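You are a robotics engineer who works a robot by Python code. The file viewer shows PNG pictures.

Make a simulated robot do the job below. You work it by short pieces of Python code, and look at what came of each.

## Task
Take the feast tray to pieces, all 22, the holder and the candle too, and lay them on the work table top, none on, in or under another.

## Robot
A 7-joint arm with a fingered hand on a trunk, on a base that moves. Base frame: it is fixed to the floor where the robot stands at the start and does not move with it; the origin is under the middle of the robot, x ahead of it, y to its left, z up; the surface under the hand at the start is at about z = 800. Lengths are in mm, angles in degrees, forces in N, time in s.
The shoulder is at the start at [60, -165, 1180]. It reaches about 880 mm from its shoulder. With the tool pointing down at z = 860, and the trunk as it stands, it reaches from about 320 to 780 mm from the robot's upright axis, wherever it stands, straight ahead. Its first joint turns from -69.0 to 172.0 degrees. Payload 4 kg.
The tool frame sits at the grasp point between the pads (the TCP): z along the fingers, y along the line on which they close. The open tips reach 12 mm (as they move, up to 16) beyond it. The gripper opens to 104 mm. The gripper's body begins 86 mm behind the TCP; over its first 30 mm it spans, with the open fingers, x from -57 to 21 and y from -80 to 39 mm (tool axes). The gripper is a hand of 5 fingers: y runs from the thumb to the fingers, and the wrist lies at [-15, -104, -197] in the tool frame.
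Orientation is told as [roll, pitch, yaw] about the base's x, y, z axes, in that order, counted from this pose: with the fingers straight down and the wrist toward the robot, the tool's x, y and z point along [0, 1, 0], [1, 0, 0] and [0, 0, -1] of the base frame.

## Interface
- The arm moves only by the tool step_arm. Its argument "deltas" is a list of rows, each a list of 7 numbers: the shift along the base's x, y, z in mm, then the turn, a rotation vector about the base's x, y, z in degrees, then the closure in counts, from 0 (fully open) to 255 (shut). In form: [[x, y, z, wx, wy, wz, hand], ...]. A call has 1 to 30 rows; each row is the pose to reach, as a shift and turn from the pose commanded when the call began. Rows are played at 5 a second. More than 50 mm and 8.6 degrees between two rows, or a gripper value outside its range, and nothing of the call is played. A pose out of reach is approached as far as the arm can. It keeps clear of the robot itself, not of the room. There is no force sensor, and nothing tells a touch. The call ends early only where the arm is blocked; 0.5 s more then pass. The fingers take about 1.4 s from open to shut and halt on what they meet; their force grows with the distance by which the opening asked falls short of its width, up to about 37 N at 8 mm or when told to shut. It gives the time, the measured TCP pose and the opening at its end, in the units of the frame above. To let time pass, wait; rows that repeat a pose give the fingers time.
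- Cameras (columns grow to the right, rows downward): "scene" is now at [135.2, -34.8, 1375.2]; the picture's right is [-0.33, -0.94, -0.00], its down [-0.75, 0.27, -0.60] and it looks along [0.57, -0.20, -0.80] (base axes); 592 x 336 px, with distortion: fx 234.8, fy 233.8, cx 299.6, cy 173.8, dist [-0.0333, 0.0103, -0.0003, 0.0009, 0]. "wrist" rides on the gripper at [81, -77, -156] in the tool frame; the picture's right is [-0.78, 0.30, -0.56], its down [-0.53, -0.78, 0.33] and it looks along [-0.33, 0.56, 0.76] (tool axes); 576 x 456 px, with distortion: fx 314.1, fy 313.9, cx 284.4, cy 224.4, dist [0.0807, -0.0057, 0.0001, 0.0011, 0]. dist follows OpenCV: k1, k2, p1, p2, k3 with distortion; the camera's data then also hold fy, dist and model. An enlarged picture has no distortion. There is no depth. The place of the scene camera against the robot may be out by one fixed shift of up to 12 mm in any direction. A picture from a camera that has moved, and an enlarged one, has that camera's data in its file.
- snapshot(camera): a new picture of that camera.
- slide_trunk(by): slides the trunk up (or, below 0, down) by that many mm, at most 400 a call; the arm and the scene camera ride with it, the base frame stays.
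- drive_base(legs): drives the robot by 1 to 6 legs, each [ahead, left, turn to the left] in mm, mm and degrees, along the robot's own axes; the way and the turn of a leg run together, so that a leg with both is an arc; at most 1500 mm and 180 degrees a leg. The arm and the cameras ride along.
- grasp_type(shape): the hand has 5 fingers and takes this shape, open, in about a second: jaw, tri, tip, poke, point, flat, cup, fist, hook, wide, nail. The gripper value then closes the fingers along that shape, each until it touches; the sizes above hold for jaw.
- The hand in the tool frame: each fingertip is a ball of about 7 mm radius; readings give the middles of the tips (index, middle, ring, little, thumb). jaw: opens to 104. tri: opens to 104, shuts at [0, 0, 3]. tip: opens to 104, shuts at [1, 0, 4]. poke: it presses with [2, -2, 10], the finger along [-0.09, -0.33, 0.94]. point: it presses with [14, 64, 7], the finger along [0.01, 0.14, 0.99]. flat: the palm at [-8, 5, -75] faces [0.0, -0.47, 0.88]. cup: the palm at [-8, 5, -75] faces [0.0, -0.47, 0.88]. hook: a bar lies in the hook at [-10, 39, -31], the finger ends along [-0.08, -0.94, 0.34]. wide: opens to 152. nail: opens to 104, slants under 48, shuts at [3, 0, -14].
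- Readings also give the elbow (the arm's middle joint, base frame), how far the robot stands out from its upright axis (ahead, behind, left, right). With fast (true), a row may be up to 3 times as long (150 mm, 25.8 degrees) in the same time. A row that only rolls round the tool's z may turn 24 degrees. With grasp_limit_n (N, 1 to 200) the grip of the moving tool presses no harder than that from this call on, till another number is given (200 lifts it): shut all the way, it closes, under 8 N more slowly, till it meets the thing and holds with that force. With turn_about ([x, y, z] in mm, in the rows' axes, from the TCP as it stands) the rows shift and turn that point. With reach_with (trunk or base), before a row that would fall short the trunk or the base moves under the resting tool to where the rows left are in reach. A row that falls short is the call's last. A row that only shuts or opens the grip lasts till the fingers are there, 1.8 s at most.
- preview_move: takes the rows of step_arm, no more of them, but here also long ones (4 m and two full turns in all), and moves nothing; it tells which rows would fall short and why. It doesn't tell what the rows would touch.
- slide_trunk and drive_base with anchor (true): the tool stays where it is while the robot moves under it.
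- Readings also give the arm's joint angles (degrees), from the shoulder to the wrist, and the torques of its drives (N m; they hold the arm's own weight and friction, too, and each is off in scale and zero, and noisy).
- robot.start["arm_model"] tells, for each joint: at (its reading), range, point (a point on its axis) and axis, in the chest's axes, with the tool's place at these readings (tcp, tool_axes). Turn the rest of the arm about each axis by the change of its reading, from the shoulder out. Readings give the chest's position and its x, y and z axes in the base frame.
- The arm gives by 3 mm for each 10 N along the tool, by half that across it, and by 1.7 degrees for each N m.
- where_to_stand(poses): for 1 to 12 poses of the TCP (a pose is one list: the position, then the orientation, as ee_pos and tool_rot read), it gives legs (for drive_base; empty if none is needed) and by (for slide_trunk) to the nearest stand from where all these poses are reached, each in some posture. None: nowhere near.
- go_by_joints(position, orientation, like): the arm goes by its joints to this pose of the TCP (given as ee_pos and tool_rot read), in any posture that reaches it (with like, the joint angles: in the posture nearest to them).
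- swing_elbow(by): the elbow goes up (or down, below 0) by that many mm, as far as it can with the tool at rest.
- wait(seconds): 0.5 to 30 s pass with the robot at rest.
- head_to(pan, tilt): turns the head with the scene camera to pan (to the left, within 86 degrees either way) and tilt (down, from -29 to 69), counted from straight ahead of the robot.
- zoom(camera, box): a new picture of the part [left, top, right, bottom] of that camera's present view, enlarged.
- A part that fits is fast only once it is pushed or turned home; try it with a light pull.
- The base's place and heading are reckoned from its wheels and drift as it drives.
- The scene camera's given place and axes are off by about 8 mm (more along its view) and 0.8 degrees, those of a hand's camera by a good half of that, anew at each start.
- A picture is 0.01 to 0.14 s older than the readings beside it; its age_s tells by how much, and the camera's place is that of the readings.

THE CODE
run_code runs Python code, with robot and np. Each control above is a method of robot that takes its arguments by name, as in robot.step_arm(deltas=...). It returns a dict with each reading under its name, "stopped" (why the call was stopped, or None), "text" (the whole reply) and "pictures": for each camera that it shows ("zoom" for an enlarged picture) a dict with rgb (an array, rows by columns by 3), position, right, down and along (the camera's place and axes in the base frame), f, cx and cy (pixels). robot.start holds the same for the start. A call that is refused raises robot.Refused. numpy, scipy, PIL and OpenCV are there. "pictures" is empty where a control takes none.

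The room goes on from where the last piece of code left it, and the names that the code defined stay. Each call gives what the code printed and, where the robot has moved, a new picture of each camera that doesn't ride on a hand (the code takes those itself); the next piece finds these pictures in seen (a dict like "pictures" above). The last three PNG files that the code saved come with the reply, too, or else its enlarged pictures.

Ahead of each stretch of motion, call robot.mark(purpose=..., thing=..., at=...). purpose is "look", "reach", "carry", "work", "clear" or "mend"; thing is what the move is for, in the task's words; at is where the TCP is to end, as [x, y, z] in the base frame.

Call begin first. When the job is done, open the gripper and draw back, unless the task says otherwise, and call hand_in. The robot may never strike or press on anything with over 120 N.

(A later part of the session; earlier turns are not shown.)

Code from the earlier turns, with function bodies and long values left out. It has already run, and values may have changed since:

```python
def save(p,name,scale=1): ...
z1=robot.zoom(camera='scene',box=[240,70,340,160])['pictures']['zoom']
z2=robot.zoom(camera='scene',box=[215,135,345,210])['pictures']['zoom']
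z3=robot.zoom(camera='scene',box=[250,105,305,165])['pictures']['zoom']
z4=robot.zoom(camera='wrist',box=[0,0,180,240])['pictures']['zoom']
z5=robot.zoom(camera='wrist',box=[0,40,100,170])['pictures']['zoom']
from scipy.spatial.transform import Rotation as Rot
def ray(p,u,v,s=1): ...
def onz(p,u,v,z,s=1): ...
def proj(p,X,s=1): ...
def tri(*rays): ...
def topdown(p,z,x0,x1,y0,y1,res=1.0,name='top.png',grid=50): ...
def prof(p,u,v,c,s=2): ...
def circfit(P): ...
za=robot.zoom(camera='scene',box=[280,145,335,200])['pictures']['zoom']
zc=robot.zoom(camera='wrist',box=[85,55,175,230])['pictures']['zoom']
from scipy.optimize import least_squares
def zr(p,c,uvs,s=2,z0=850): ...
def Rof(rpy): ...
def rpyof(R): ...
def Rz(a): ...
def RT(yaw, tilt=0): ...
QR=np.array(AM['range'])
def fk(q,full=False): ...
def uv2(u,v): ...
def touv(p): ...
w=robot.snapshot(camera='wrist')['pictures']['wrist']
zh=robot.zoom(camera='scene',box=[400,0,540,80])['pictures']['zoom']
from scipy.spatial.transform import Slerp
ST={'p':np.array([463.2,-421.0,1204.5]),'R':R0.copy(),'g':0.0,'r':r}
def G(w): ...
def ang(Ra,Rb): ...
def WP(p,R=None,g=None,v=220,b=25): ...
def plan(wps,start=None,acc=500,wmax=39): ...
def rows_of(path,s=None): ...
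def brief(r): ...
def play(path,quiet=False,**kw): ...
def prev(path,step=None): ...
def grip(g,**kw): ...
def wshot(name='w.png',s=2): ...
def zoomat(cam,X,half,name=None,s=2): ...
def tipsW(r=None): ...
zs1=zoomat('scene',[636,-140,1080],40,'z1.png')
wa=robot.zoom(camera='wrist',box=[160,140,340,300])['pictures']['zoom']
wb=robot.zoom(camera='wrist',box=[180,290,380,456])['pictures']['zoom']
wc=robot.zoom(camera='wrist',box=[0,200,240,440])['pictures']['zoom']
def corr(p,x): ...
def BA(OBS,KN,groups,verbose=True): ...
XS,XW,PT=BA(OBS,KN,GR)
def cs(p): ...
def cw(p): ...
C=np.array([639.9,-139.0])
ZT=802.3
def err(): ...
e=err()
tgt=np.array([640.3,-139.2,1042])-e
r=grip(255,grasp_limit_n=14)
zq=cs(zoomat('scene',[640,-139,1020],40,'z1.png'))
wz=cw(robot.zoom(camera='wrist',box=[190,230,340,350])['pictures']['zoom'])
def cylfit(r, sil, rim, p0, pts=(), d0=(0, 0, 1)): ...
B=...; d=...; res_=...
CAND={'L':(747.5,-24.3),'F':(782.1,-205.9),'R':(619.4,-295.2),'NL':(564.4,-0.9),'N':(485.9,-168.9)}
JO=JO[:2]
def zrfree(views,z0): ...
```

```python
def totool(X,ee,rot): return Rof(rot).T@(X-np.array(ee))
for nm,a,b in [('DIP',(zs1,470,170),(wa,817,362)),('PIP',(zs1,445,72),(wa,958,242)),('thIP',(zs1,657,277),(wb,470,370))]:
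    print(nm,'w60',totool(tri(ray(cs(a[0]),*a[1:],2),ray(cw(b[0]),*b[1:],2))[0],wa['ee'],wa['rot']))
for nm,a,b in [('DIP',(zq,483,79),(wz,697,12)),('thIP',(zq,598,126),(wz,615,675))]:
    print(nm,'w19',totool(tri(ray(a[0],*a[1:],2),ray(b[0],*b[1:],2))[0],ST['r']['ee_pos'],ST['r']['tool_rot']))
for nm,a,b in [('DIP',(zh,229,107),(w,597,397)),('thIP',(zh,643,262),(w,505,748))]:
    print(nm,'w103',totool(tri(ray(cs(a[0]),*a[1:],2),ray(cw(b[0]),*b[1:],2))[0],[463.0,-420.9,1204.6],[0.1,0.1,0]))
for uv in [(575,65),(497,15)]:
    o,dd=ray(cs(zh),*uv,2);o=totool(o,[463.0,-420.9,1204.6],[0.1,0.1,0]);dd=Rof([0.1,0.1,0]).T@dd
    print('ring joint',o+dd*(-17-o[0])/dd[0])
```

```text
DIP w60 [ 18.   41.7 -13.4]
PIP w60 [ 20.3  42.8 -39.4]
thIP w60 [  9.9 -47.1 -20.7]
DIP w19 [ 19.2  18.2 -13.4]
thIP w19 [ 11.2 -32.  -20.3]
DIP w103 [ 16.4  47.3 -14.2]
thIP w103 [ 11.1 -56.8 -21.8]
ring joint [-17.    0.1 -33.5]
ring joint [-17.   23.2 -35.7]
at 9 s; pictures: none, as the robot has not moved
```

```python
def seg(a,b,ra,rb,n=None):
    a=np.array(a,float);b=np.array(b,float);n=n or max(int(np.linalg.norm(b-a)/(0.7*min(ra,rb)))+2,2)
    return [np.r_[a+(b-a)*t,ra+(rb-ra)*t] for t in np.linspace(0,1,n)]
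def handS(w):
    h=w/2+7.3;dip=np.interp(w,[0,19,60,103],[12,20,41,49]);pip=np.interp(w,[0,19,60,103],[27,31,43,47]);ip=np.interp(w,[0,19,60,103],[24,32,47,58])
    S={}
    S['fing']=sum([seg((x,h,4),(x*1.15,dip,-13),7,8.5)+seg((x*1.15,dip,-13),(x*1.3,pip,-39),8.5,10)+seg((x*1.3,pip,-39),(x*1.3,25,-85),10,12) for x in (8.7,-8.7)],[])
    S['thumb']=seg((0,-h,3),(0,-ip,-21),8,11)+seg((0,-ip,-21),(0,-ip*0.5-28,-55),11,14)+seg((0,-ip*0.5-28,-55),(-3,-55,-95),16,24)
    S['tuck']=sum([seg((x,0,z),(x,24,z-2),9,9.5)+seg((x,24,z-2),(x-3,25,-85),9.5,11) for x,z in ((-25,-34),(-41,-42))],[])
    S['palm']=sum([seg((x,20,-92),(x,-55,-120),17,24) for x in (2,-18,-38)],[])+seg((-15,-55,-125),(-15,-104,-197),40,52)
    S['cam']=seg((81,-77,-156),(90,-92,-176),28,28)+seg((81,-85,-165),(10,-85,-165),20,20)
    return {k:np.array(v) for k,v in S.items()}
OB={}
for k,c in CAND.items(): OB['candle'+k]=[(*c,10,810,962)];OB['ring'+k]=[(*c,26,818,831)];OB['sock'+k]=[(*c,13.5,808,844),(*c,18.5,806,812)]
JB=np.array([697.3,-245.4]);JO=np.array([555.6,-227.2])
for k,c in (('B',JB),('O',JO)):
    OB['jug'+k]=[(*c,31,808,858),(*c,22,858,872),(*c,16,872,916)];OB['sprig'+k]=[(*c,7,900,945),(*c,16,945,985),(*c,24,985,1042)]
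OB['jugO'].append((527,-224,6,860,884))
BOWL={'pink':np.array([529.3,-86.4]),'green':np.array([655.2,-17.2]),'nuts':np.array([759.9,-115.9])}
for k,c in BOWL.items(): OB['bowl'+k]=[(*c,29.5,808,842)]
OB['holder']=[(*C,19,928,971)];OB['dish']=[(*C,52,922,937)];OB['stem']=[(*C,15,808,928),(*C,30,808,818)]
OB['tray']=[(*C,197,800,808)]
def sd(S,cyl):
    x,y,r,z0,z1=cyl;dr=np.hypot(S[:,0]-x,S[:,1]-y)-r;dz=np.maximum(z0-S[:,2],S[:,2]-z1)
    return (np.where((dr>0)&(dz>0),np.hypot(dr,dz),np.maximum(dr,dz))-S[:,3]).min()
def ik(p,R,q,chest,it=30):
    q=np.array(q,float)
    for _ in range(it):
        P,Rt,pts,axs=fk(q,True);e=np.r_[p-chest-P,200*Rot.from_matrix(R@Rt.T).as_rotvec()]
        if np.linalg.norm(e)<0.5: break
        J=np.array([np.r_[np.cross(axs[i],P-pts[i]),200*axs[i]] for i in range(7)]).T
        dq=np.degrees(J.T@np.linalg.solve(J@J.T+100*np.eye(6),e));dq*=min(1,10/np.abs(dq).max());q=np.clip(q+dq,QR[:,0],QR[:,1])
    return q,pts+chest,np.linalg.norm(e)
def check(path,held=None,skip=(),show=25,arm=True,start=None,wfix=None,quiet=False):
    s=start or ST;q=np.array(ST['r']['joint angles']);chest=np.array(ST['r']['chest position']);worst={};pp,Rp=s['p'],s['R']
    for i,(p,R,g) in enumerate(path):
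        w=wfix if wfix is not None else 103*(1-g/255)
        H=handS(max(w,10))
        if held is not None: H['held']=np.array(held)
        for t in (0.33,0.67,1):
            pt=pp+(p-pp)*t;Rt=Slerp([0,1],Rot.from_matrix([Rp,R]))(t).as_matrix()
            Wd={k:np.c_[v[:,:3]@Rt.T+pt,v[:,3]] for k,v in H.items()}
            if arm and t==1:
                q,pts,e_=ik(p,R,q,chest);Wd['forearm']=np.array(seg(pts[5],pts[3],48,60))
            for k,Sx in Wd.items():
                ds={n:min(sd(Sx,c) for c in cy) for n,cy in OB.items() if n not in skip}
                ds['table']=(Sx[:,2]-Sx[:,3]).min()-ZT
                if 'tray' not in skip: ds['trayrim']=(np.hypot(np.hypot(Sx[:,0]-C[0],Sx[:,1]-C[1])-196,np.maximum(Sx[:,2]-819,0))-2-Sx[:,3]).min()
                for n,dv in ds.items():
                    if dv<worst.get((k,n),(1e9,))[0]: worst[(k,n)]=(round(float(dv)),i)
        pp,Rp=p,R
    out=sorted([(v[0],k[0],k[1],v[1]) for k,v in worst.items() if v[0]<show])
    if not quiet: print('clearance',out[:10],'| q end',q.round(0))
    return out
def heldcyl(r,z0,z1): return seg((0,0,z0),(0,0,z1-r*0.6),r*1.1,r*1.1)
def alignR(R,dtool,frac=1.0,dworld=(0,0,1)):
    a=R@dtool;b=np.array(dworld,float);ax=np.cross(a,b);s_=np.linalg.norm(ax)
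    return Rot.from_rotvec(ax/max(s_,1e-9)*np.arctan2(s_,a@b)*frac).as_matrix()@R
Rm=Rof(ST['r']['tool_rot']);Bt=Rm.T@(B-ST['r']['ee_pos']);dt=Rm.T@d
Rp=alignR(RT(25),dt,0.8);spot=uv2(158,272);pf=np.r_[spot,ZT]-Rp@Bt;print(pf,rpyof(Rp))
path=plan([WP([660,-20,1095],alignR(RT(20),dt,0.4),b=40),WP([pf[0]-8,pf[1]-25,1040],Rp,b=60),WP(pf+[0,0,12],Rp)])
check(path,held=heldcyl(14,-20,91),wfix=20);prev(path)
```

```text
[722.1 167.8 893.2] [-0.8 -1.3 25. ]
clearance [(5, 'held', 'table', 11), (19, 'held', 'holder', 0)] | q end [ 71.  -9. -59.  40.  39. -59.  20.]
preview: 12 rows; every row is in reach
at 9 s; pictures: scene
```

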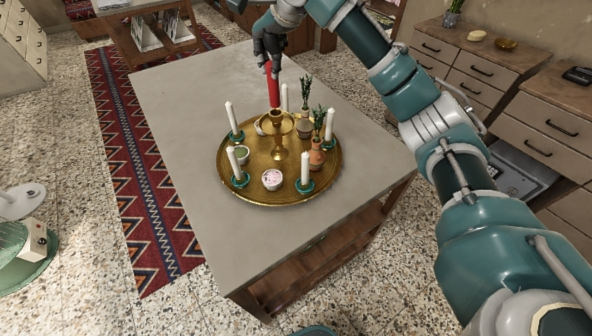

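```python
robot.mark(purpose='carry',thing='the red candle',at=pf.tolist())
play(path);print(ST['r']['fingertips'])
zq=cs(zoomat('scene',[*spot,870],32,'z1.png'));wz=cw(robot.zoom(camera='wrist',box=[190,230,340,350])['pictures']['zoom']);save(wz,'z2.png',2)
Rm=Rof(ST['r']['tool_rot']);Bn=Rm@Bt+ST['r']['ee_pos'];print(Bn,Rm@dt*57.3,proj(zq,[Bn,Bn+Rm@dt*124],2))
```

```text
t 12.5 pos [723.0, 168.6, 905.1] err [ 0.9  0.8 -0.1] rot [-0.6, -1.4, 25.0] aerr 0.2 w 18.3 stopped None
  q [78.0, -6.9, -79.7, 39.9, 56.4, -52.9, 26.7] tq [20.82, -1.34, 4.55, 1.53, -0.53, 0.68, -0.06] elbow [388.4, -104.3, 1119.7] chest z 1184.5
[[9.3, 14.0, 3.9], [-8.3, 18.3, 4.4], [-24.7, -4.6, -65.8], [-37.5, -4.6, -70.6], [1.9, -18.0, 3.3]]
[722.5 165.9 814.2] [ 0.4 -0.3 57.3] [[682.4 463.5]
 [499.1 159. ]]
at 13 s; pictures: scene, z1.png, z2.png
```

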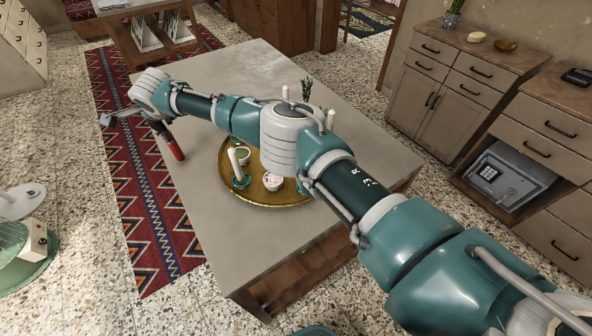

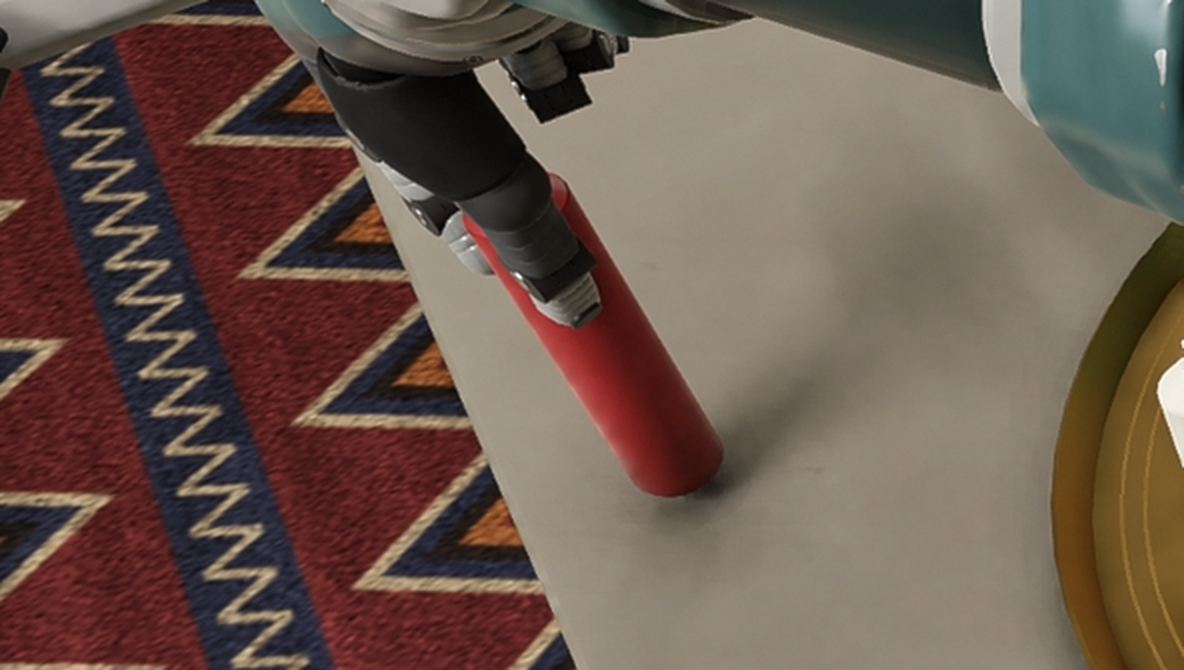

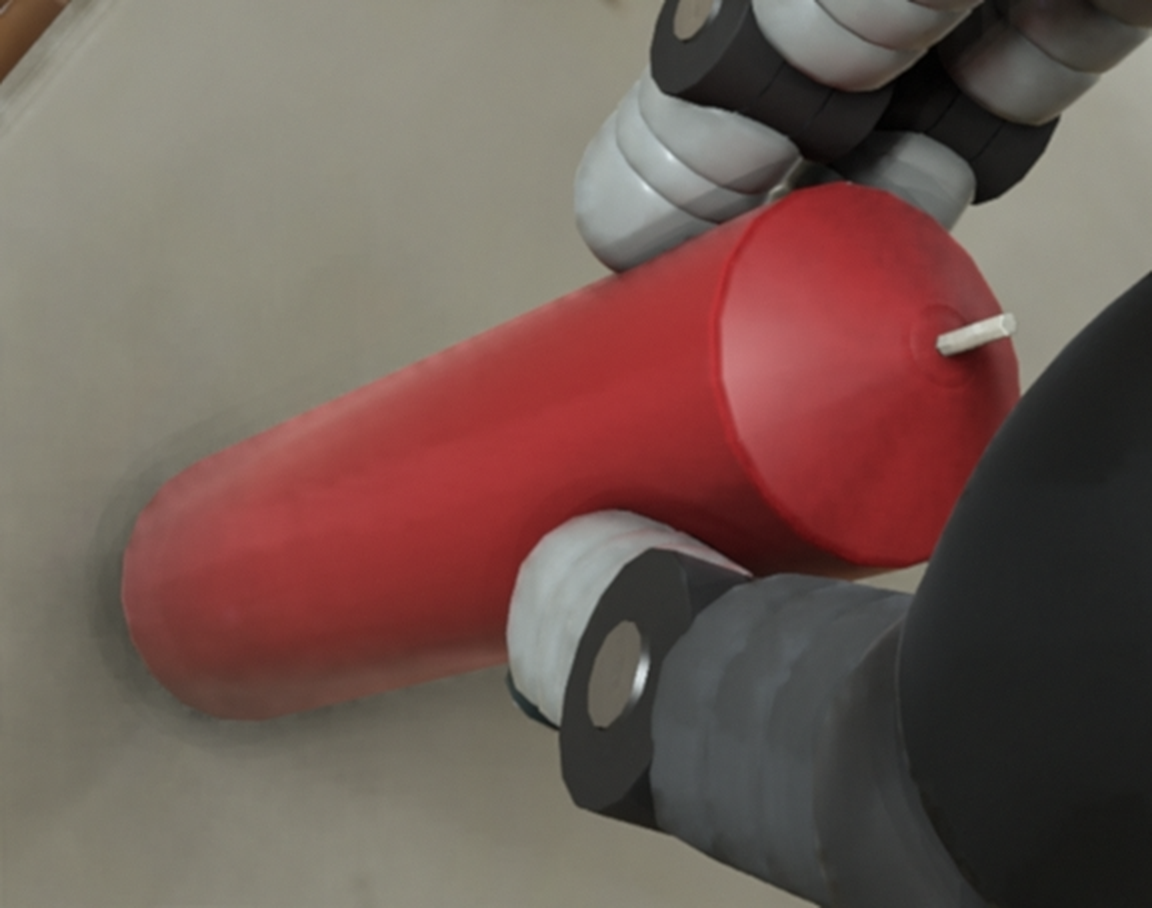

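```python
play(plan([WP(ST['p']+[0,0,-14],v=25)]));print(ST['r']['fingertips'])
zq=cs(zoomat('scene',[*spot,870],32,'z1.png'));wz=cw(robot.zoom(camera='wrist',box=[190,230,340,350])['pictures']['zoom']);save(wz,'z2.png',2)
```

```text
t 13.5 pos [722.2, 168.5, 896.0] err [0.1 0.7 4.8] rot [-0.7, -1.7, 25.0] aerr 0.4 w 18.7 stopped None
  q [77.8, -7.2, -82.4, 38.5, 58.2, -50.7, 26.8] tq [16.25, -1.64, 2.82, 0.23, -0.17, -0.07, -0.19] elbow [388.2, -103.1, 1118.0] chest z 1185.7
[[9.3, 14.0, 3.9], [-8.3, 18.3, 4.4], [-24.7, -4.6, -65.8], [-37.5, -4.6, -70.6], [0.3, -17.3, 2.6]]
at 14 s; pictures: scene, z1.png, z2.png
```

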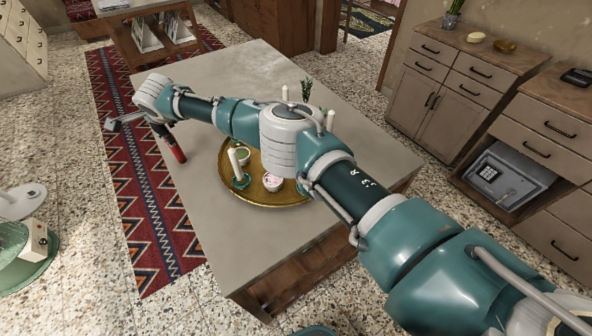

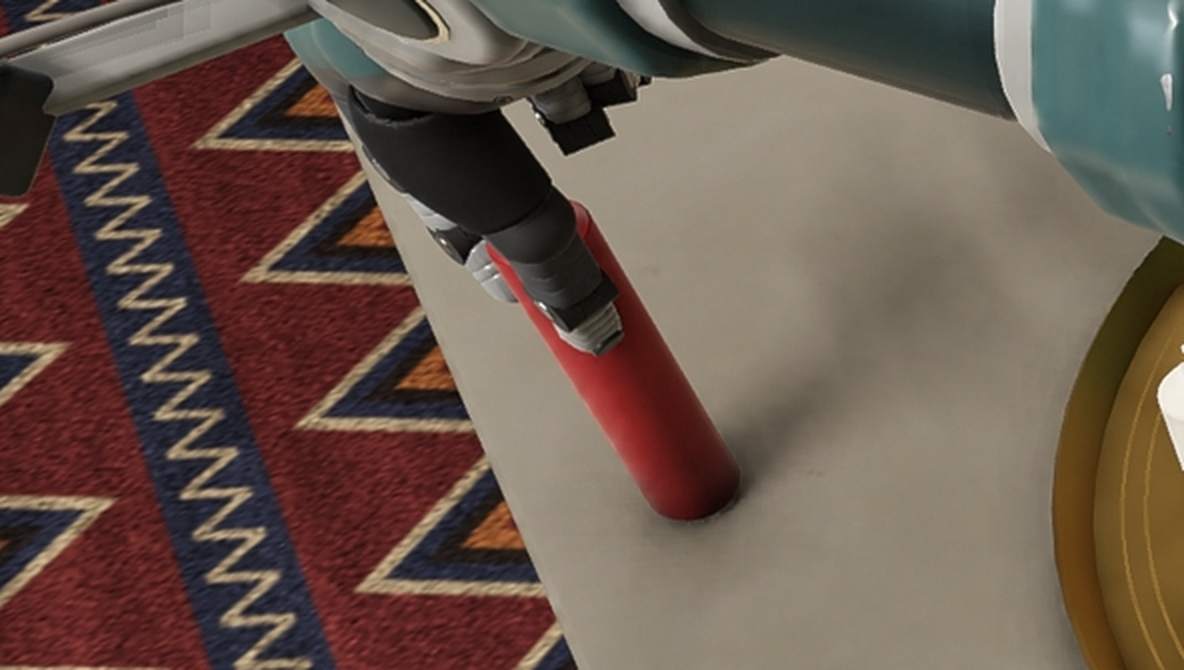

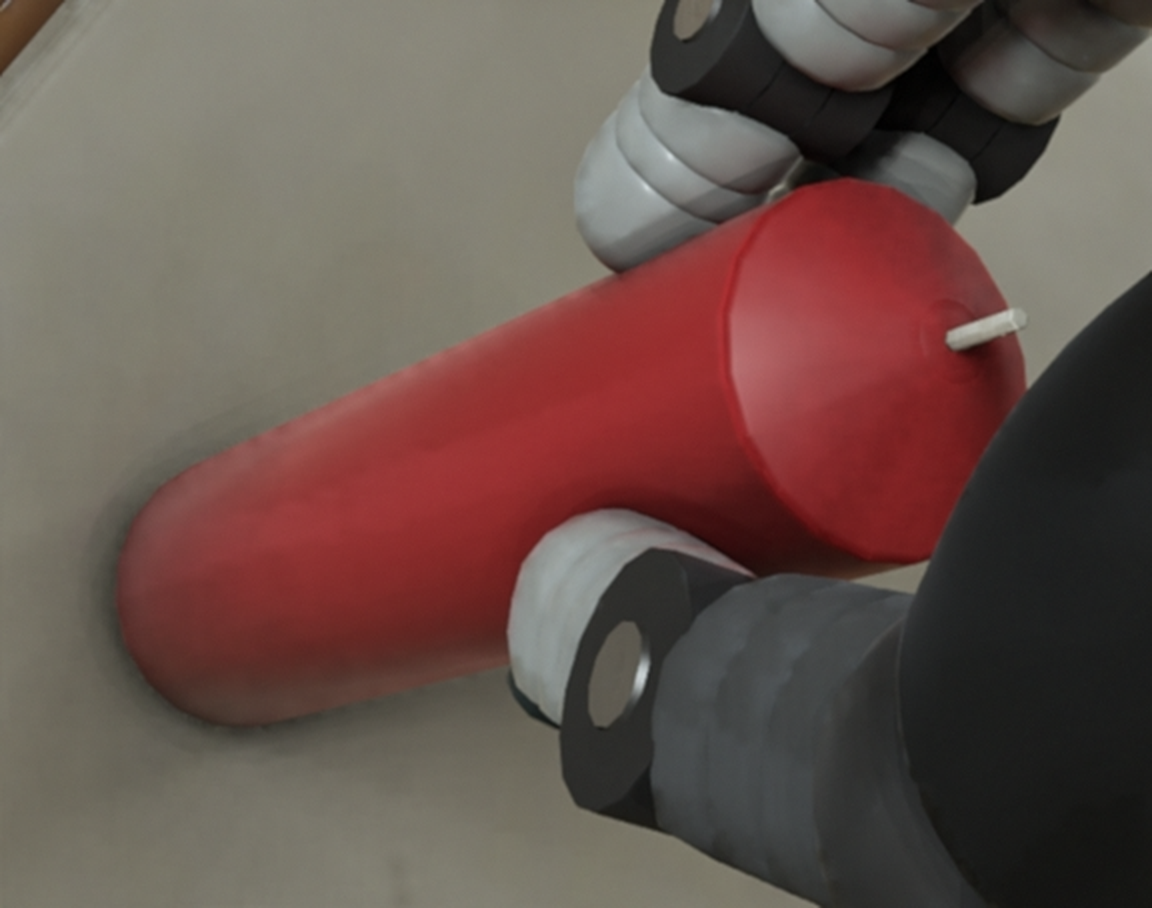

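```python
robot.mark(purpose='clear',thing='the red candle',at=(ST['p']+[0,0,70]).tolist())
play([(ST['p']+[0,0,3.5],ST['R'],255),(ST['p']+[0,0,3.5],ST['R'],G(46))])
OB['red']=[(*spot,14.5,802,930)];ZT=804.5
cL=np.array(CAND['L'])
robot.mark(purpose='reach',thing='the far-left white candle',at=[*cL,936])
path=plan([WP(ST['p']+[0,0,75],v=150,b=25),WP([cL[0]-3,cL[1]+45,1005],RT(14),b=30),WP([*cL,988],RT(12),G(42))])
check(path);
if prev(path): play(path)
zq=cs(zoomat('scene',[740,60,900],55,'z1.png'));wz=cw(robot.zoom(camera='wrist',box=[190,230,340,350])['pictures']['zoom']);save(wz,'z2.png',2)
print(proj(wz,PT['L'],2))
```

```text
t 15.4 pos [722.7, 168.5, 893.4] err [ 0.6  0.7 -1.3] rot [-0.7, -1.3, 25.0] aerr 0.1 w 46.5 stopped None
  q [77.7, -7.0, -82.4, 39.2, 58.0, -51.0, 27.2] tq [20.93, -1.65, 4.35, 0.87, -0.47, 0.69, -0.12] elbow [386.2, -103.8, 1120.0] chest z 1186.9
clearance [(-1, 'tuck', 'red', 0), (6, 'thumb', 'red', 0), (11, 'fing', 'red', 0), (21, 'thumb', 'candleL', 8), (22, 'fing', 'candleL', 8)] | q end [ 84.  18. -78.  59.  62. -63.  31.]
preview: 9 rows; every row is in reach
t 18.2 pos [747.5, -26.0, 988.8] err [ 0.  -1.7  0.8] rot [0.0, -0.1, 11.9] aerr 0.1 w 42.5 stopped None
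  q [85.5, 18.4, -80.6, 59.9, 62.9, -62.5, 32.9] tq [21.65, -0.47, 6.27, 0.21, -0.6, 0.54, -0.08] elbow [390.3, -250.5, 1162.0] chest z 1185.9
[[576.7 402.3]]
at 18 s; pictures: scene, z1.png, z2.png
```

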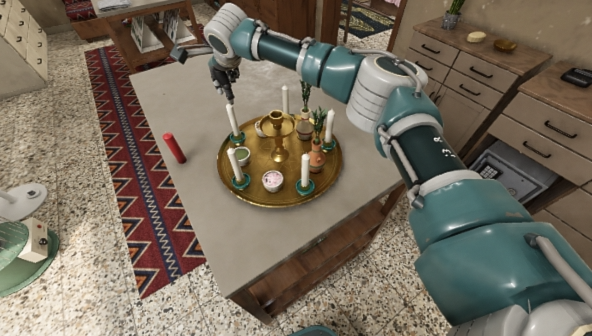

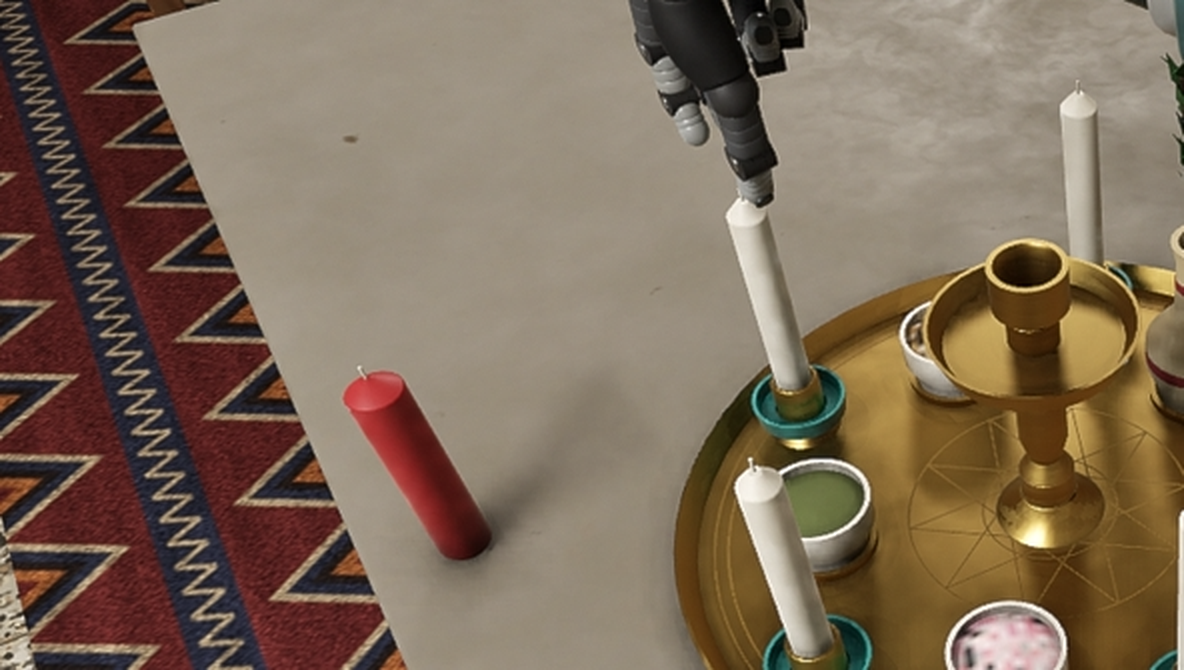

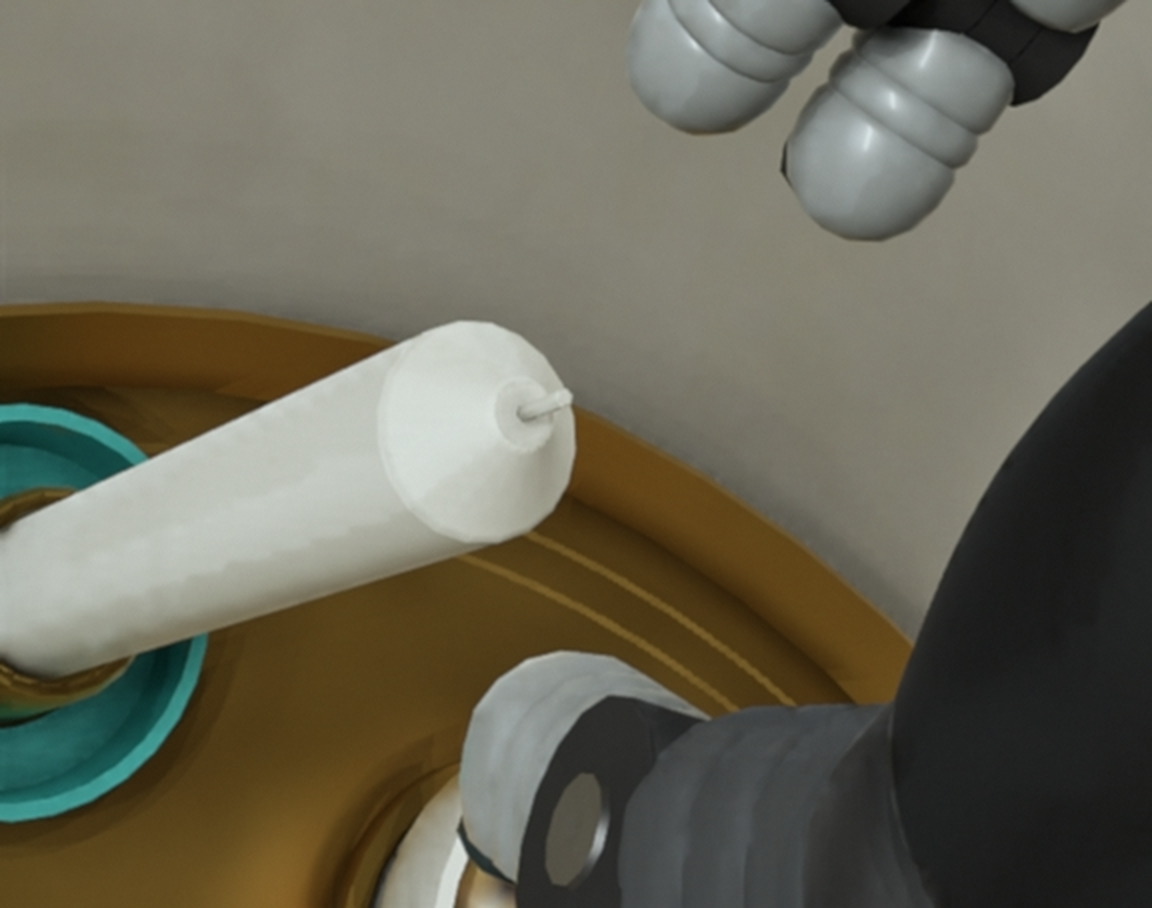

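```python
tgt=np.array([*cL,936])+[0,1.2,0]
play(plan([WP(tgt,g=G(34),v=110)]))
r=grip(255,grasp_limit_n=12);print(r['fingertips']);zg=r['ee_pos'][2]
robot.mark(purpose='carry',thing='the far-left white candle',at=[*uv2(165,218),920])
play(plan([WP(ST['p']+[0,0,10],v=40,b=0),WP(ST['p']+[0,0,50],v=100)]));print(ST['r']['fingertips'])
zq=cs(zoomat('scene',[*cL,925],32,'z1.png'));wz=cw(robot.zoom(camera='wrist',box=[185,230,335,350])['pictures']['zoom']);save(wz,'z2.png',2)
```

```text
t 19.6 pos [744.3, -24.0, 935.7] err [-3.2 -0.9 -0.3] rot [0.0, -0.1, 11.9] aerr 0.1 w 34.0 stopped None
  q [82.4, 18.3, -83.8, 59.6, 61.3, -57.7, 35.1] tq [21.5, -0.4, 6.34, 0.4, -0.59, 0.52, -0.07] elbow [384.8, -252.9, 1139.7] chest z 1181.3
t 21.3 pos [744.4, -23.8, 935.3] err [-3.1 -0.7 -0.7] rot [0.0, -0.1, 11.9] aerr 0.1 w 15.5 stopped None
  q [82.4, 18.2, -83.8, 59.5, 61.4, -57.7, 35.1] tq [21.29, -0.09, 6.5, 0.43, -0.66, 0.72, -0.05] elbow [386.6, -253.3, 1137.8] chest z 1181.3
[[8.5, 16.3, 4.1], [-9.2, 19.9, 3.9], [-24.5, -7.1, -58.5], [-36.1, -7.9, -64.0], [0.2, -9.5, 2.5]]
t 22.6 pos [746.1, -22.9, 986.6] err [-1.4  0.2  0.6] rot [0.0, -0.2, 11.9] aerr 0.2 w 15.3 stopped None
  q [86.2, 18.2, -81.3, 59.8, 63.5, -62.4, 33.3] tq [20.89, -0.53, 6.36, -0.03, -0.56, 0.67, -0.12] elbow [388.3, -252.2, 1159.0] chest z 1181.3
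[[8.5, 16.3, 4.1], [-9.5, 19.3, 3.8], [-25.1, -5.0, -64.7], [-36.7, -5.6, -70.0], [0.2, -9.5, 2.5]]
at 23 s; pictures: scene, z1.png, z2.png
```

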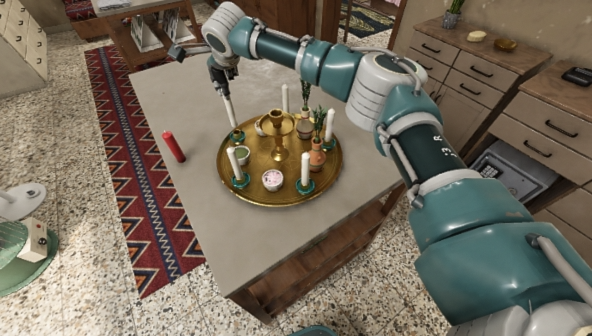

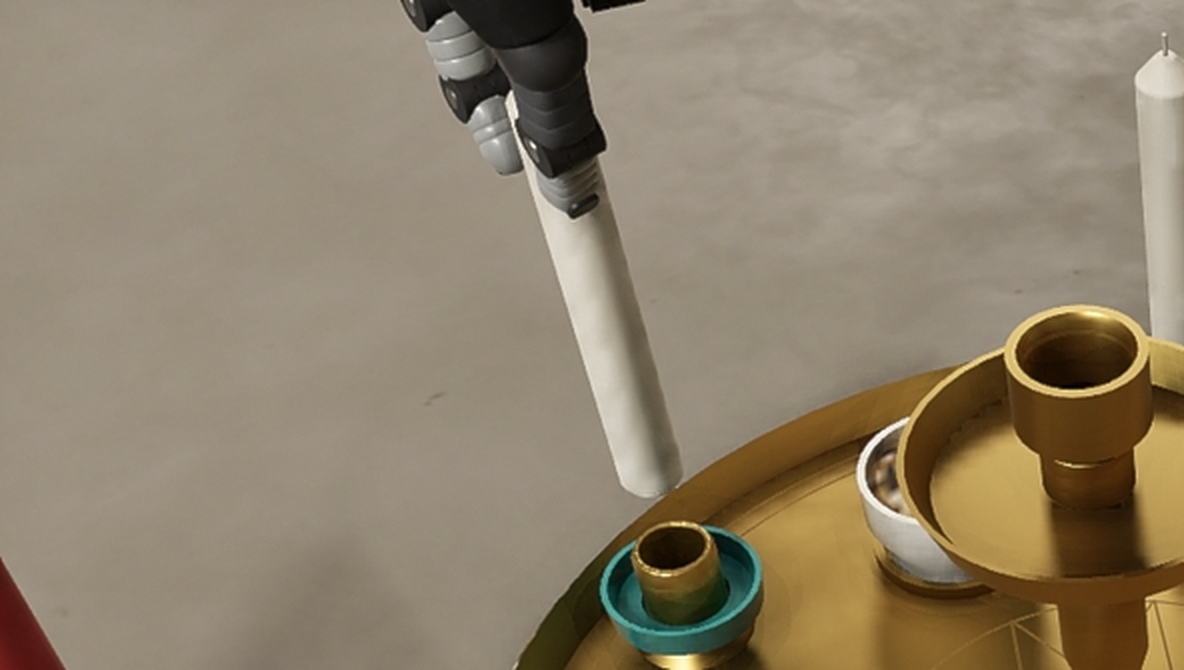

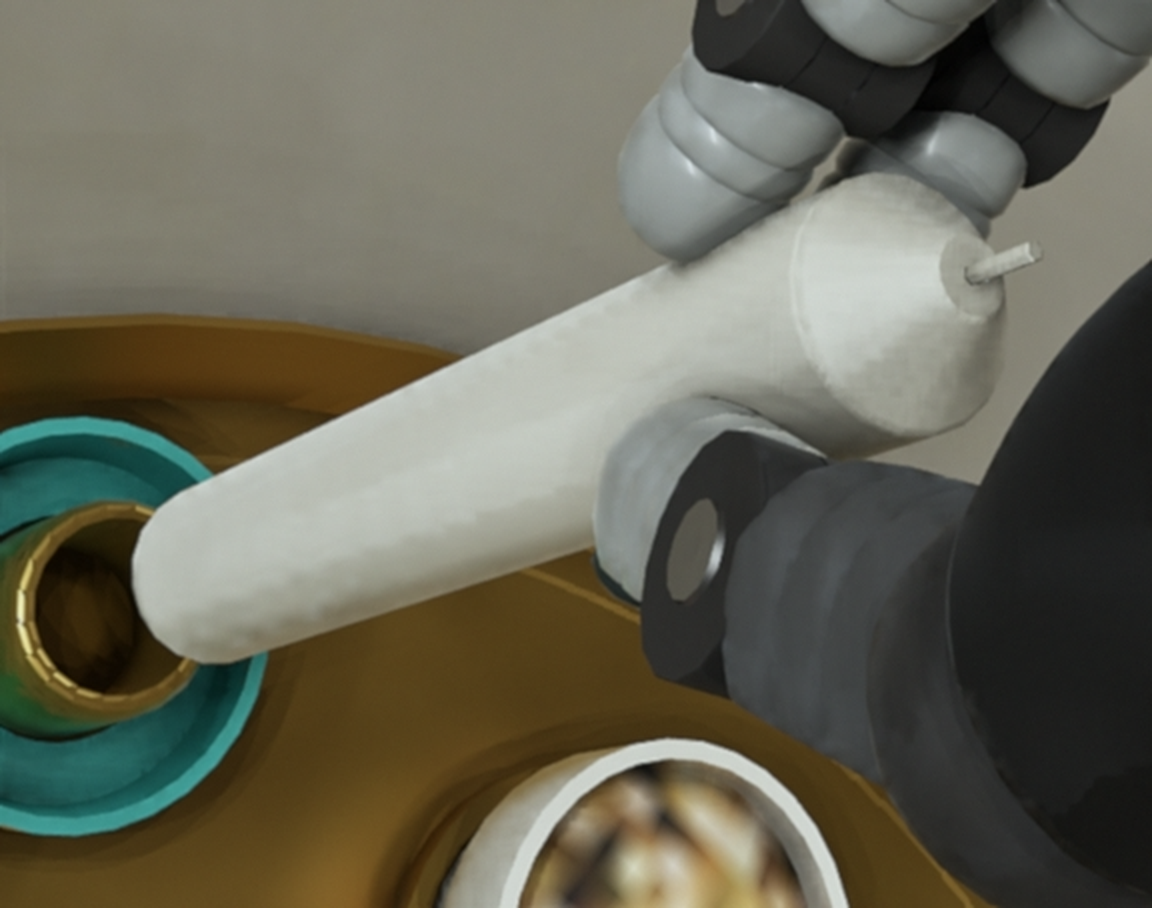

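```python
B,d,res_=cylfit(10,[(zq,530,175),(zq,616,470),(zq,612,215),(zq,681,465)],[(zq,650,498),(zq,628,492),(zq,674,488)],[747,-24,875],pts=[(wz,1035,253)]) if False else cylfit(10,[(zq,530,175),(zq,616,470),(zq,612,215),(zq,681,465),(wz,200,483),(wz,660,266),(wz,230,662),(wz,590,548),(wz,930,437)],[(zq,650,498),(zq,628,492),(zq,674,488),(wz,132,570),(wz,160,638),(wz,148,520)],[747,-24,875],pts=[(wz,1035,253)])
Rm=Rof(ST['r']['tool_rot']);Bt=Rm.T@(B-ST['r']['ee_pos']);dt=Rm.T@d
print(B,d*57.3,res_,'Bt',Bt,'dt',dt*57.3,'bottom z in socket',zg-Bt[2])
def placeplan(spot,yaw,Bt,dt,frac=0.8):
    Rp=alignR(RT(yaw),dt,frac);return np.r_[spot,ZT]-Rp@Bt,Rp
spot=uv2(168,218);pf,Rp=placeplan(spot,18,Bt,dt);print(pf,rpyof(Rp))
del OB['candleL']
path=plan([WP([pf[0]+2,pf[1]-15,985],Rp,b=40),WP(pf+[0,0,10],Rp,v=150,b=0),WP(pf+[0,0,-1.5],Rp,v=25)])
check(path,held=heldcyl(10,-20,Bt[2]),wfix=16);prev(path)
```

```text
[746.  -23.8 874.3] [ 1.3 -0.3 57.3] [-0.7 -0.3 -0.8 -0.3 -0.1  0.1 -0.   0.1 -0.1 -0.1  0.4 -0.5 -0.2  0.1 -0.   0.1] Bt [ -0.9  -0.6 112.3] dt [ -0.5   1.5 -57.3] bottom z in socket 822.9780277658002
[743.2 116.3 916.8] [-0.4 -1.2 18. ]
clearance [(-6, 'held', 'table', 8)] | q end [ 81.  -2. -84.  41.  60. -53.  31.]
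preview: 9 rows; every row is in reach
at 23 s; pictures: scene
```

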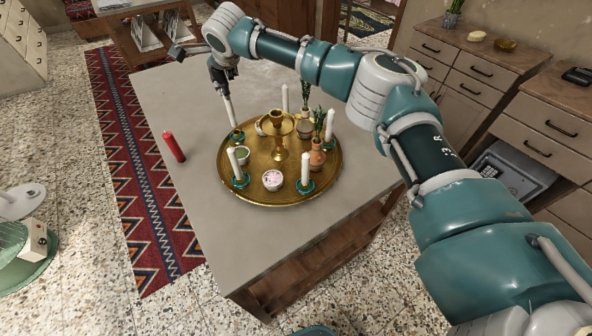

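```python
robot.mark(purpose='carry',thing='the far-left white candle',at=pf.tolist())
play(path);print(ST['r']['fingertips'])
zq=cs(zoomat('scene',[*spot,870],32,'z1.png'));wz=cw(robot.zoom(camera='wrist',box=[185,230,335,350])['pictures']['zoom']);save(wz,'z2.png',2)
```

```text
t 24.7 pos [744.0, 116.4, 917.8] err [0.8 0.1 2.5] rot [-0.4, -1.3, 18.0] aerr 0.1 w 15.7 stopped None
  q [80.9, -1.8, -83.9, 41.9, 59.3, -53.5, 32.2] tq [18.22, -1.2, 3.97, 0.02, -0.45, 0.36, -0.17] elbow [394.3, -134.1, 1133.3] chest z 1185.6
[[8.5, 16.3, 4.1], [-9.5, 19.3, 3.8], [-25.1, -5.0, -64.7], [-36.7, -5.6, -70.0], [0.2, -9.5, 2.5]]
at 25 s; pictures: scene, z1.png, z2.png
```

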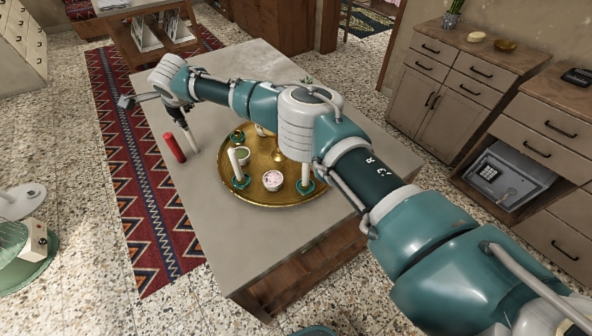

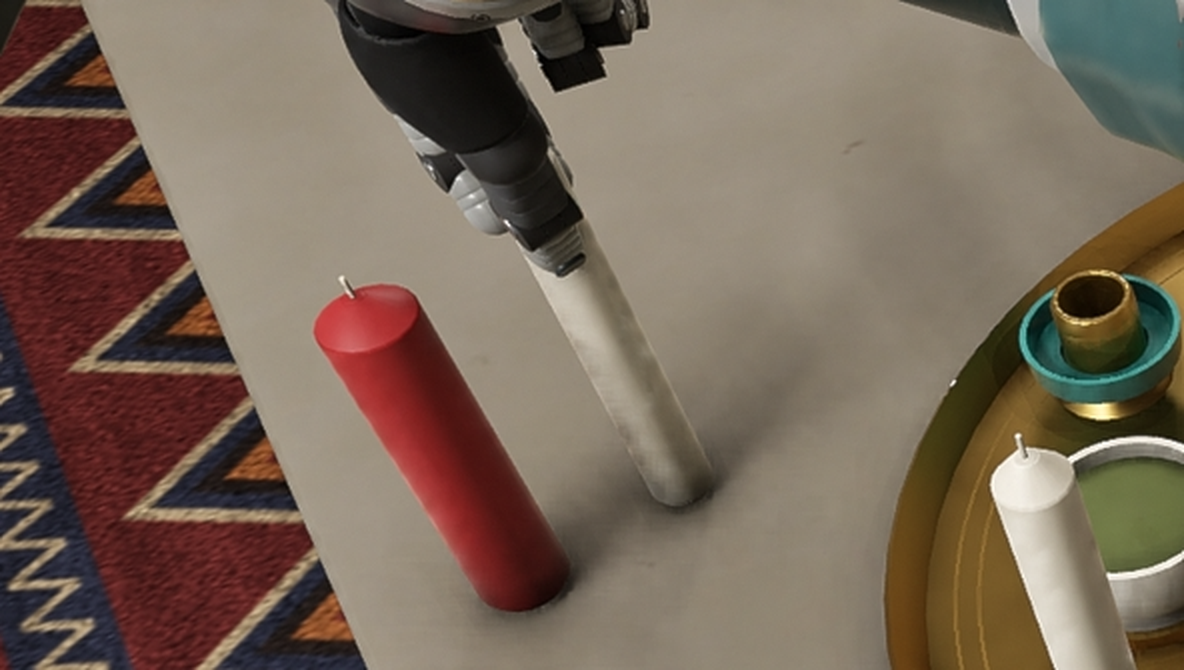

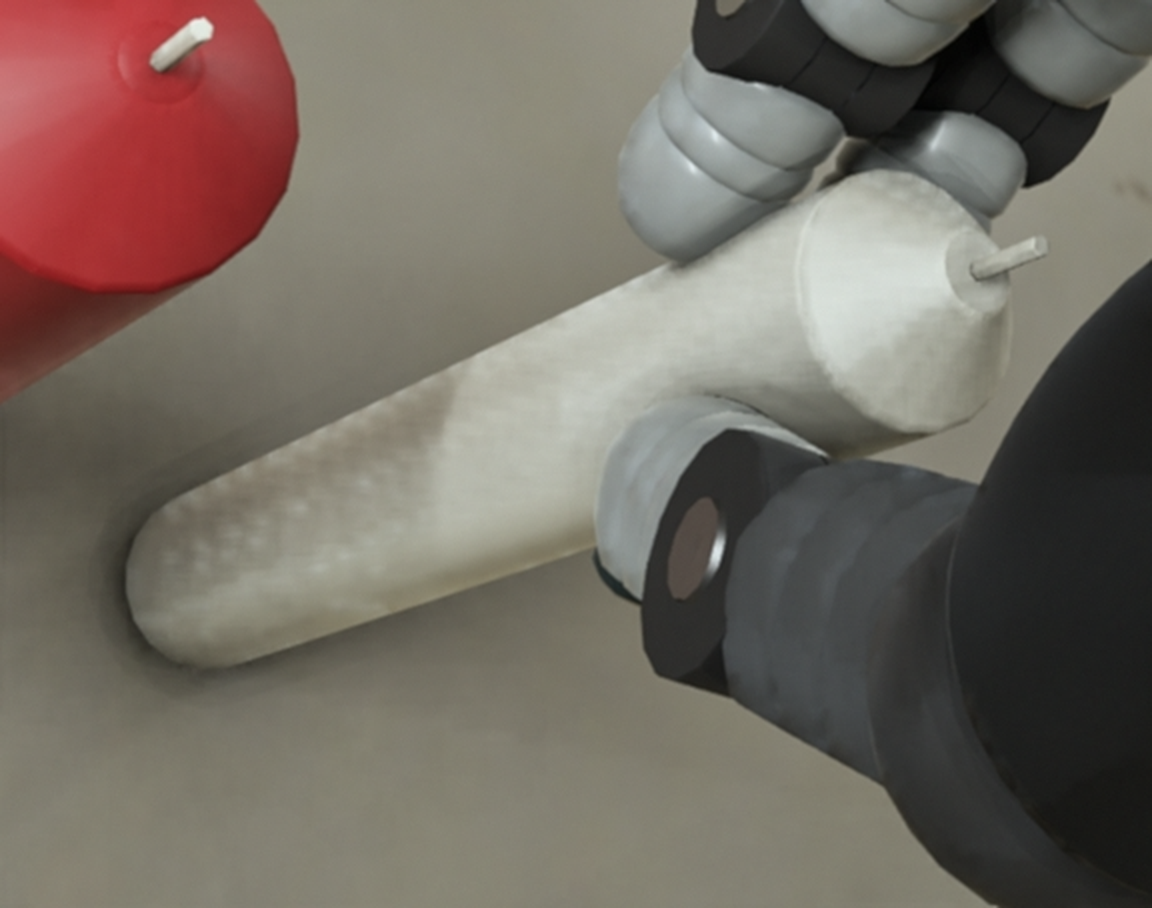

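```python
ZT=805.3
def release(w,thing,ease=None):
    e=err()[2] if ease is None else ease
    robot.mark(purpose='clear',thing=thing,at=(ST['p']+[0,0,60]).tolist())
    p=ST['p']+[0,0,float(np.clip(e*0.7,0,5))]
    rows=[(p,ST['R'],G(w))] if p[2]-ST['p'][2]<2 else [(p,ST['R'],ST['g']),(p,ST['R'],G(w))]
    if len(rows)==1: rows=[(ST['p'].copy(),ST['R'],G(w))]
    return play(rows,quiet=True)
release(38,'the far-left white candle');OB['wL']=[(*spot,10,802,946)]
c=np.array(CAND['NL'])
robot.mark(purpose='reach',thing='the near-left white candle',at=[*c,936])
path=plan([WP(ST['p']+[0,0,75],v=150,b=25),WP([c[0]+3,c[1]+2,1012],RT(20),G(40),b=30),WP([*c,936],RT(20),G(36),v=120)])
o=check(path)
if prev(path):
    play(path)
    zq=cs(zoomat('scene',[650,60,900],55,'z1.png'));wz=cw(robot.zoom(camera='wrist',box=[185,230,335,350])['pictures']['zoom']);save(wz,'z2.png',2)
    print(proj(wz,[*c,966.7],2))
```

```text
clearance [(6, 'thumb', 'candleNL', 10), (6, 'tuck', 'wL', 0), (8, 'tuck', 'candleNL', 11), (9, 'fing', 'wL', 1), (10, 'fing', 'candleNL', 11), (10, 'thumb', 'wL', 1)] | q end [ 79.  36. -85. 107.  51. -68.  56.]
preview: 12 rows; every row is in reach
t 29.1 pos [561.5, -0.6, 935.8] err [-2.9  0.3 -0.2] rot [0.3, 0.1, 20.1] aerr 0.3 w 35.6 stopped None
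  q [80.3, 35.3, -86.9, 106.7, 51.4, -67.6, 57.2] tq [15.72, 0.03, 7.43, 0.17, -0.82, 0.44, -0.06] elbow [345.3, -345.0, 1138.4] chest z 1185.8
[[1040.4  270.8]]
at 29 s; pictures: scene, z1.png, z2.png
```

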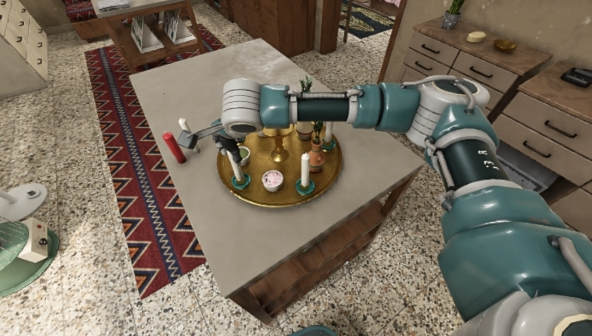

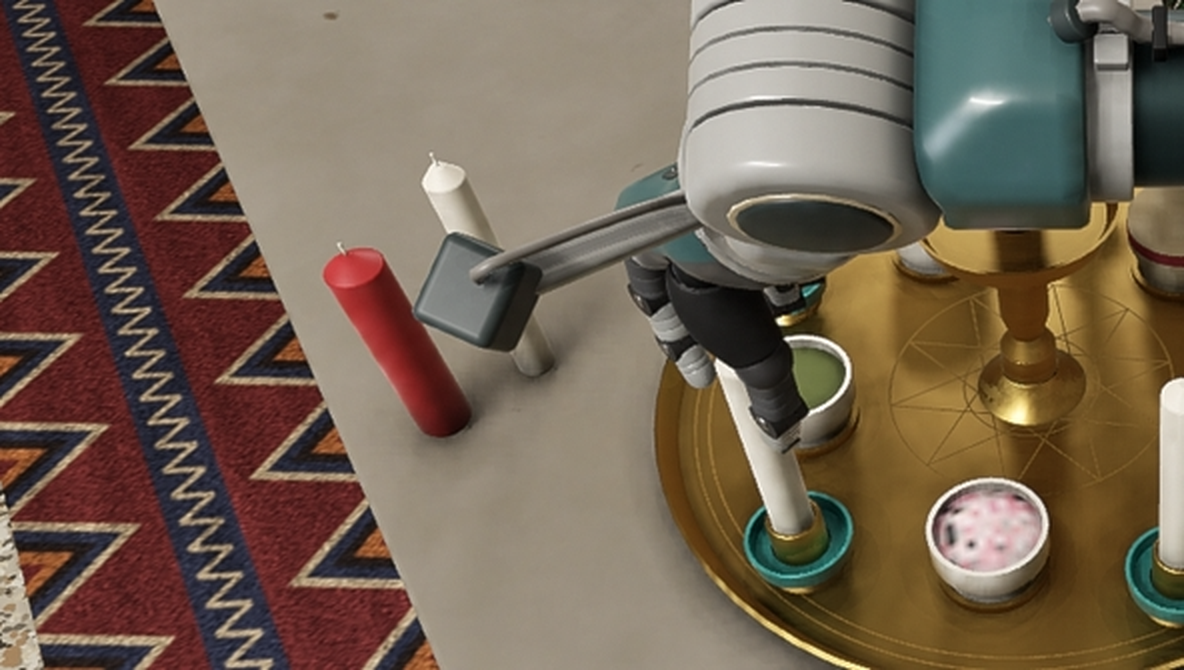

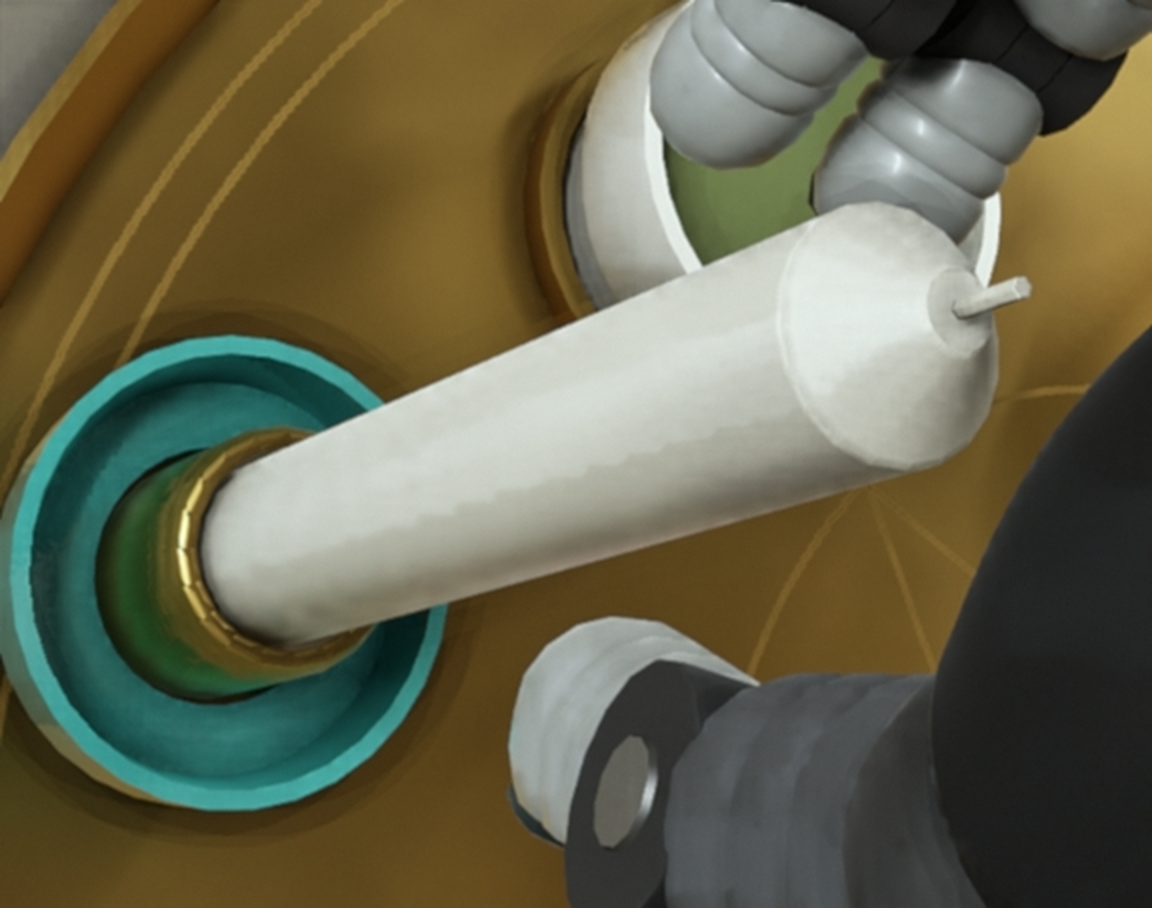

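```python
def wzoom(name='z2.png',box=(185,230,335,350)):
    z=cw(robot.zoom(camera='wrist',box=list(box))['pictures']['zoom']);save(z,name,2);return z
def carry_candle(key,thing,spot,yaw,vias=(),lift=45):
    r=grip(255,grasp_limit_n=12);print(r['fingertips'])
    Bt=np.array([-0.7,-0.5,r['ee_pos'][2]-823.0]);dt=np.array([0,1.0,-57.3])/57.31
    pf,Rp=placeplan(spot,yaw,Bt,dt,1.0);OB.pop('candle'+key,None)
    p0=ST['p']
    path=plan([WP(p0+[0,0,22],v=60,b=0),WP(p0+[0,0,lift+12],v=150,b=20),*vias,WP([pf[0],pf[1],max(pf[2]+45,985)],Rp,b=40),WP(pf+[0,0,8],Rp,v=150,b=0),WP(pf+[0,0,-1],Rp,v=25)])
    o=check(path,held=heldcyl(10,-20,Bt[2]),wfix=16,skip=('sock'+key,'ring'+key,'tray'))
    bad=[x for x in o if x[0]<8 and x[2]!='table']
    if bad or not prev(path): print('NOT RUN',bad);return
    robot.mark(purpose='carry',thing=thing,at=pf.tolist())
    play(path);print(ST['r']['fingertips'])
    OB['w'+key]=[(*spot,10,802,946)]
    return cs(zoomat('scene',[*spot,870],36,'z1.png')),wzoom()
spot=uv2(172,165)
zq,wz=carry_candle('NL','the near-left white candle',spot,17)
```

```text
t 30.6 pos [563.0, -0.4, 934.6] err [-1.4  0.5 -1.4] rot [0.3, 0.1, 20.1] aerr 0.3 w 11.5 stopped None
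  q [80.3, 35.2, -86.9, 106.6, 51.4, -67.6, 57.3] tq [15.77, 0.78, 7.17, 0.33, -0.8, 0.19, -0.14] elbow [345.3, -345.0, 1138.4] chest z 1185.8
[[9.0, 12.8, 4.7], [-8.9, 16.1, 3.9], [-25.5, -7.1, -57.8], [-36.2, -7.5, -64.4], [-0.2, -12.6, 2.6]]
clearance [(-6, 'held', 'table', 12)] | q end [ 81.   3. -84.  41.  64. -51.  27.]
preview: 13 rows; every row is in reach
t 33.7 pos [760.3, 66.1, 918.8] err [-1.1  0.7  2.9] rot [0.1, -1.2, 17.2] aerr 0.3 w 11.8 stopped None
  q [80.0, 2.9, -81.7, 41.8, 61.0, -52.4, 27.3] tq [18.94, -1.0, 3.87, 0.08, -0.3, 0.36, -0.18] elbow [396.4, -162.4, 1133.9] chest z 1188.8
[[9.0, 10.2, 4.0], [-9.1, 16.0, 3.2], [-25.1, -5.2, -65.9], [-37.2, -4.9, -71.7], [-0.2, -12.6, 2.6]]
at 34 s; pictures: scene, z1.png, z2.png
```

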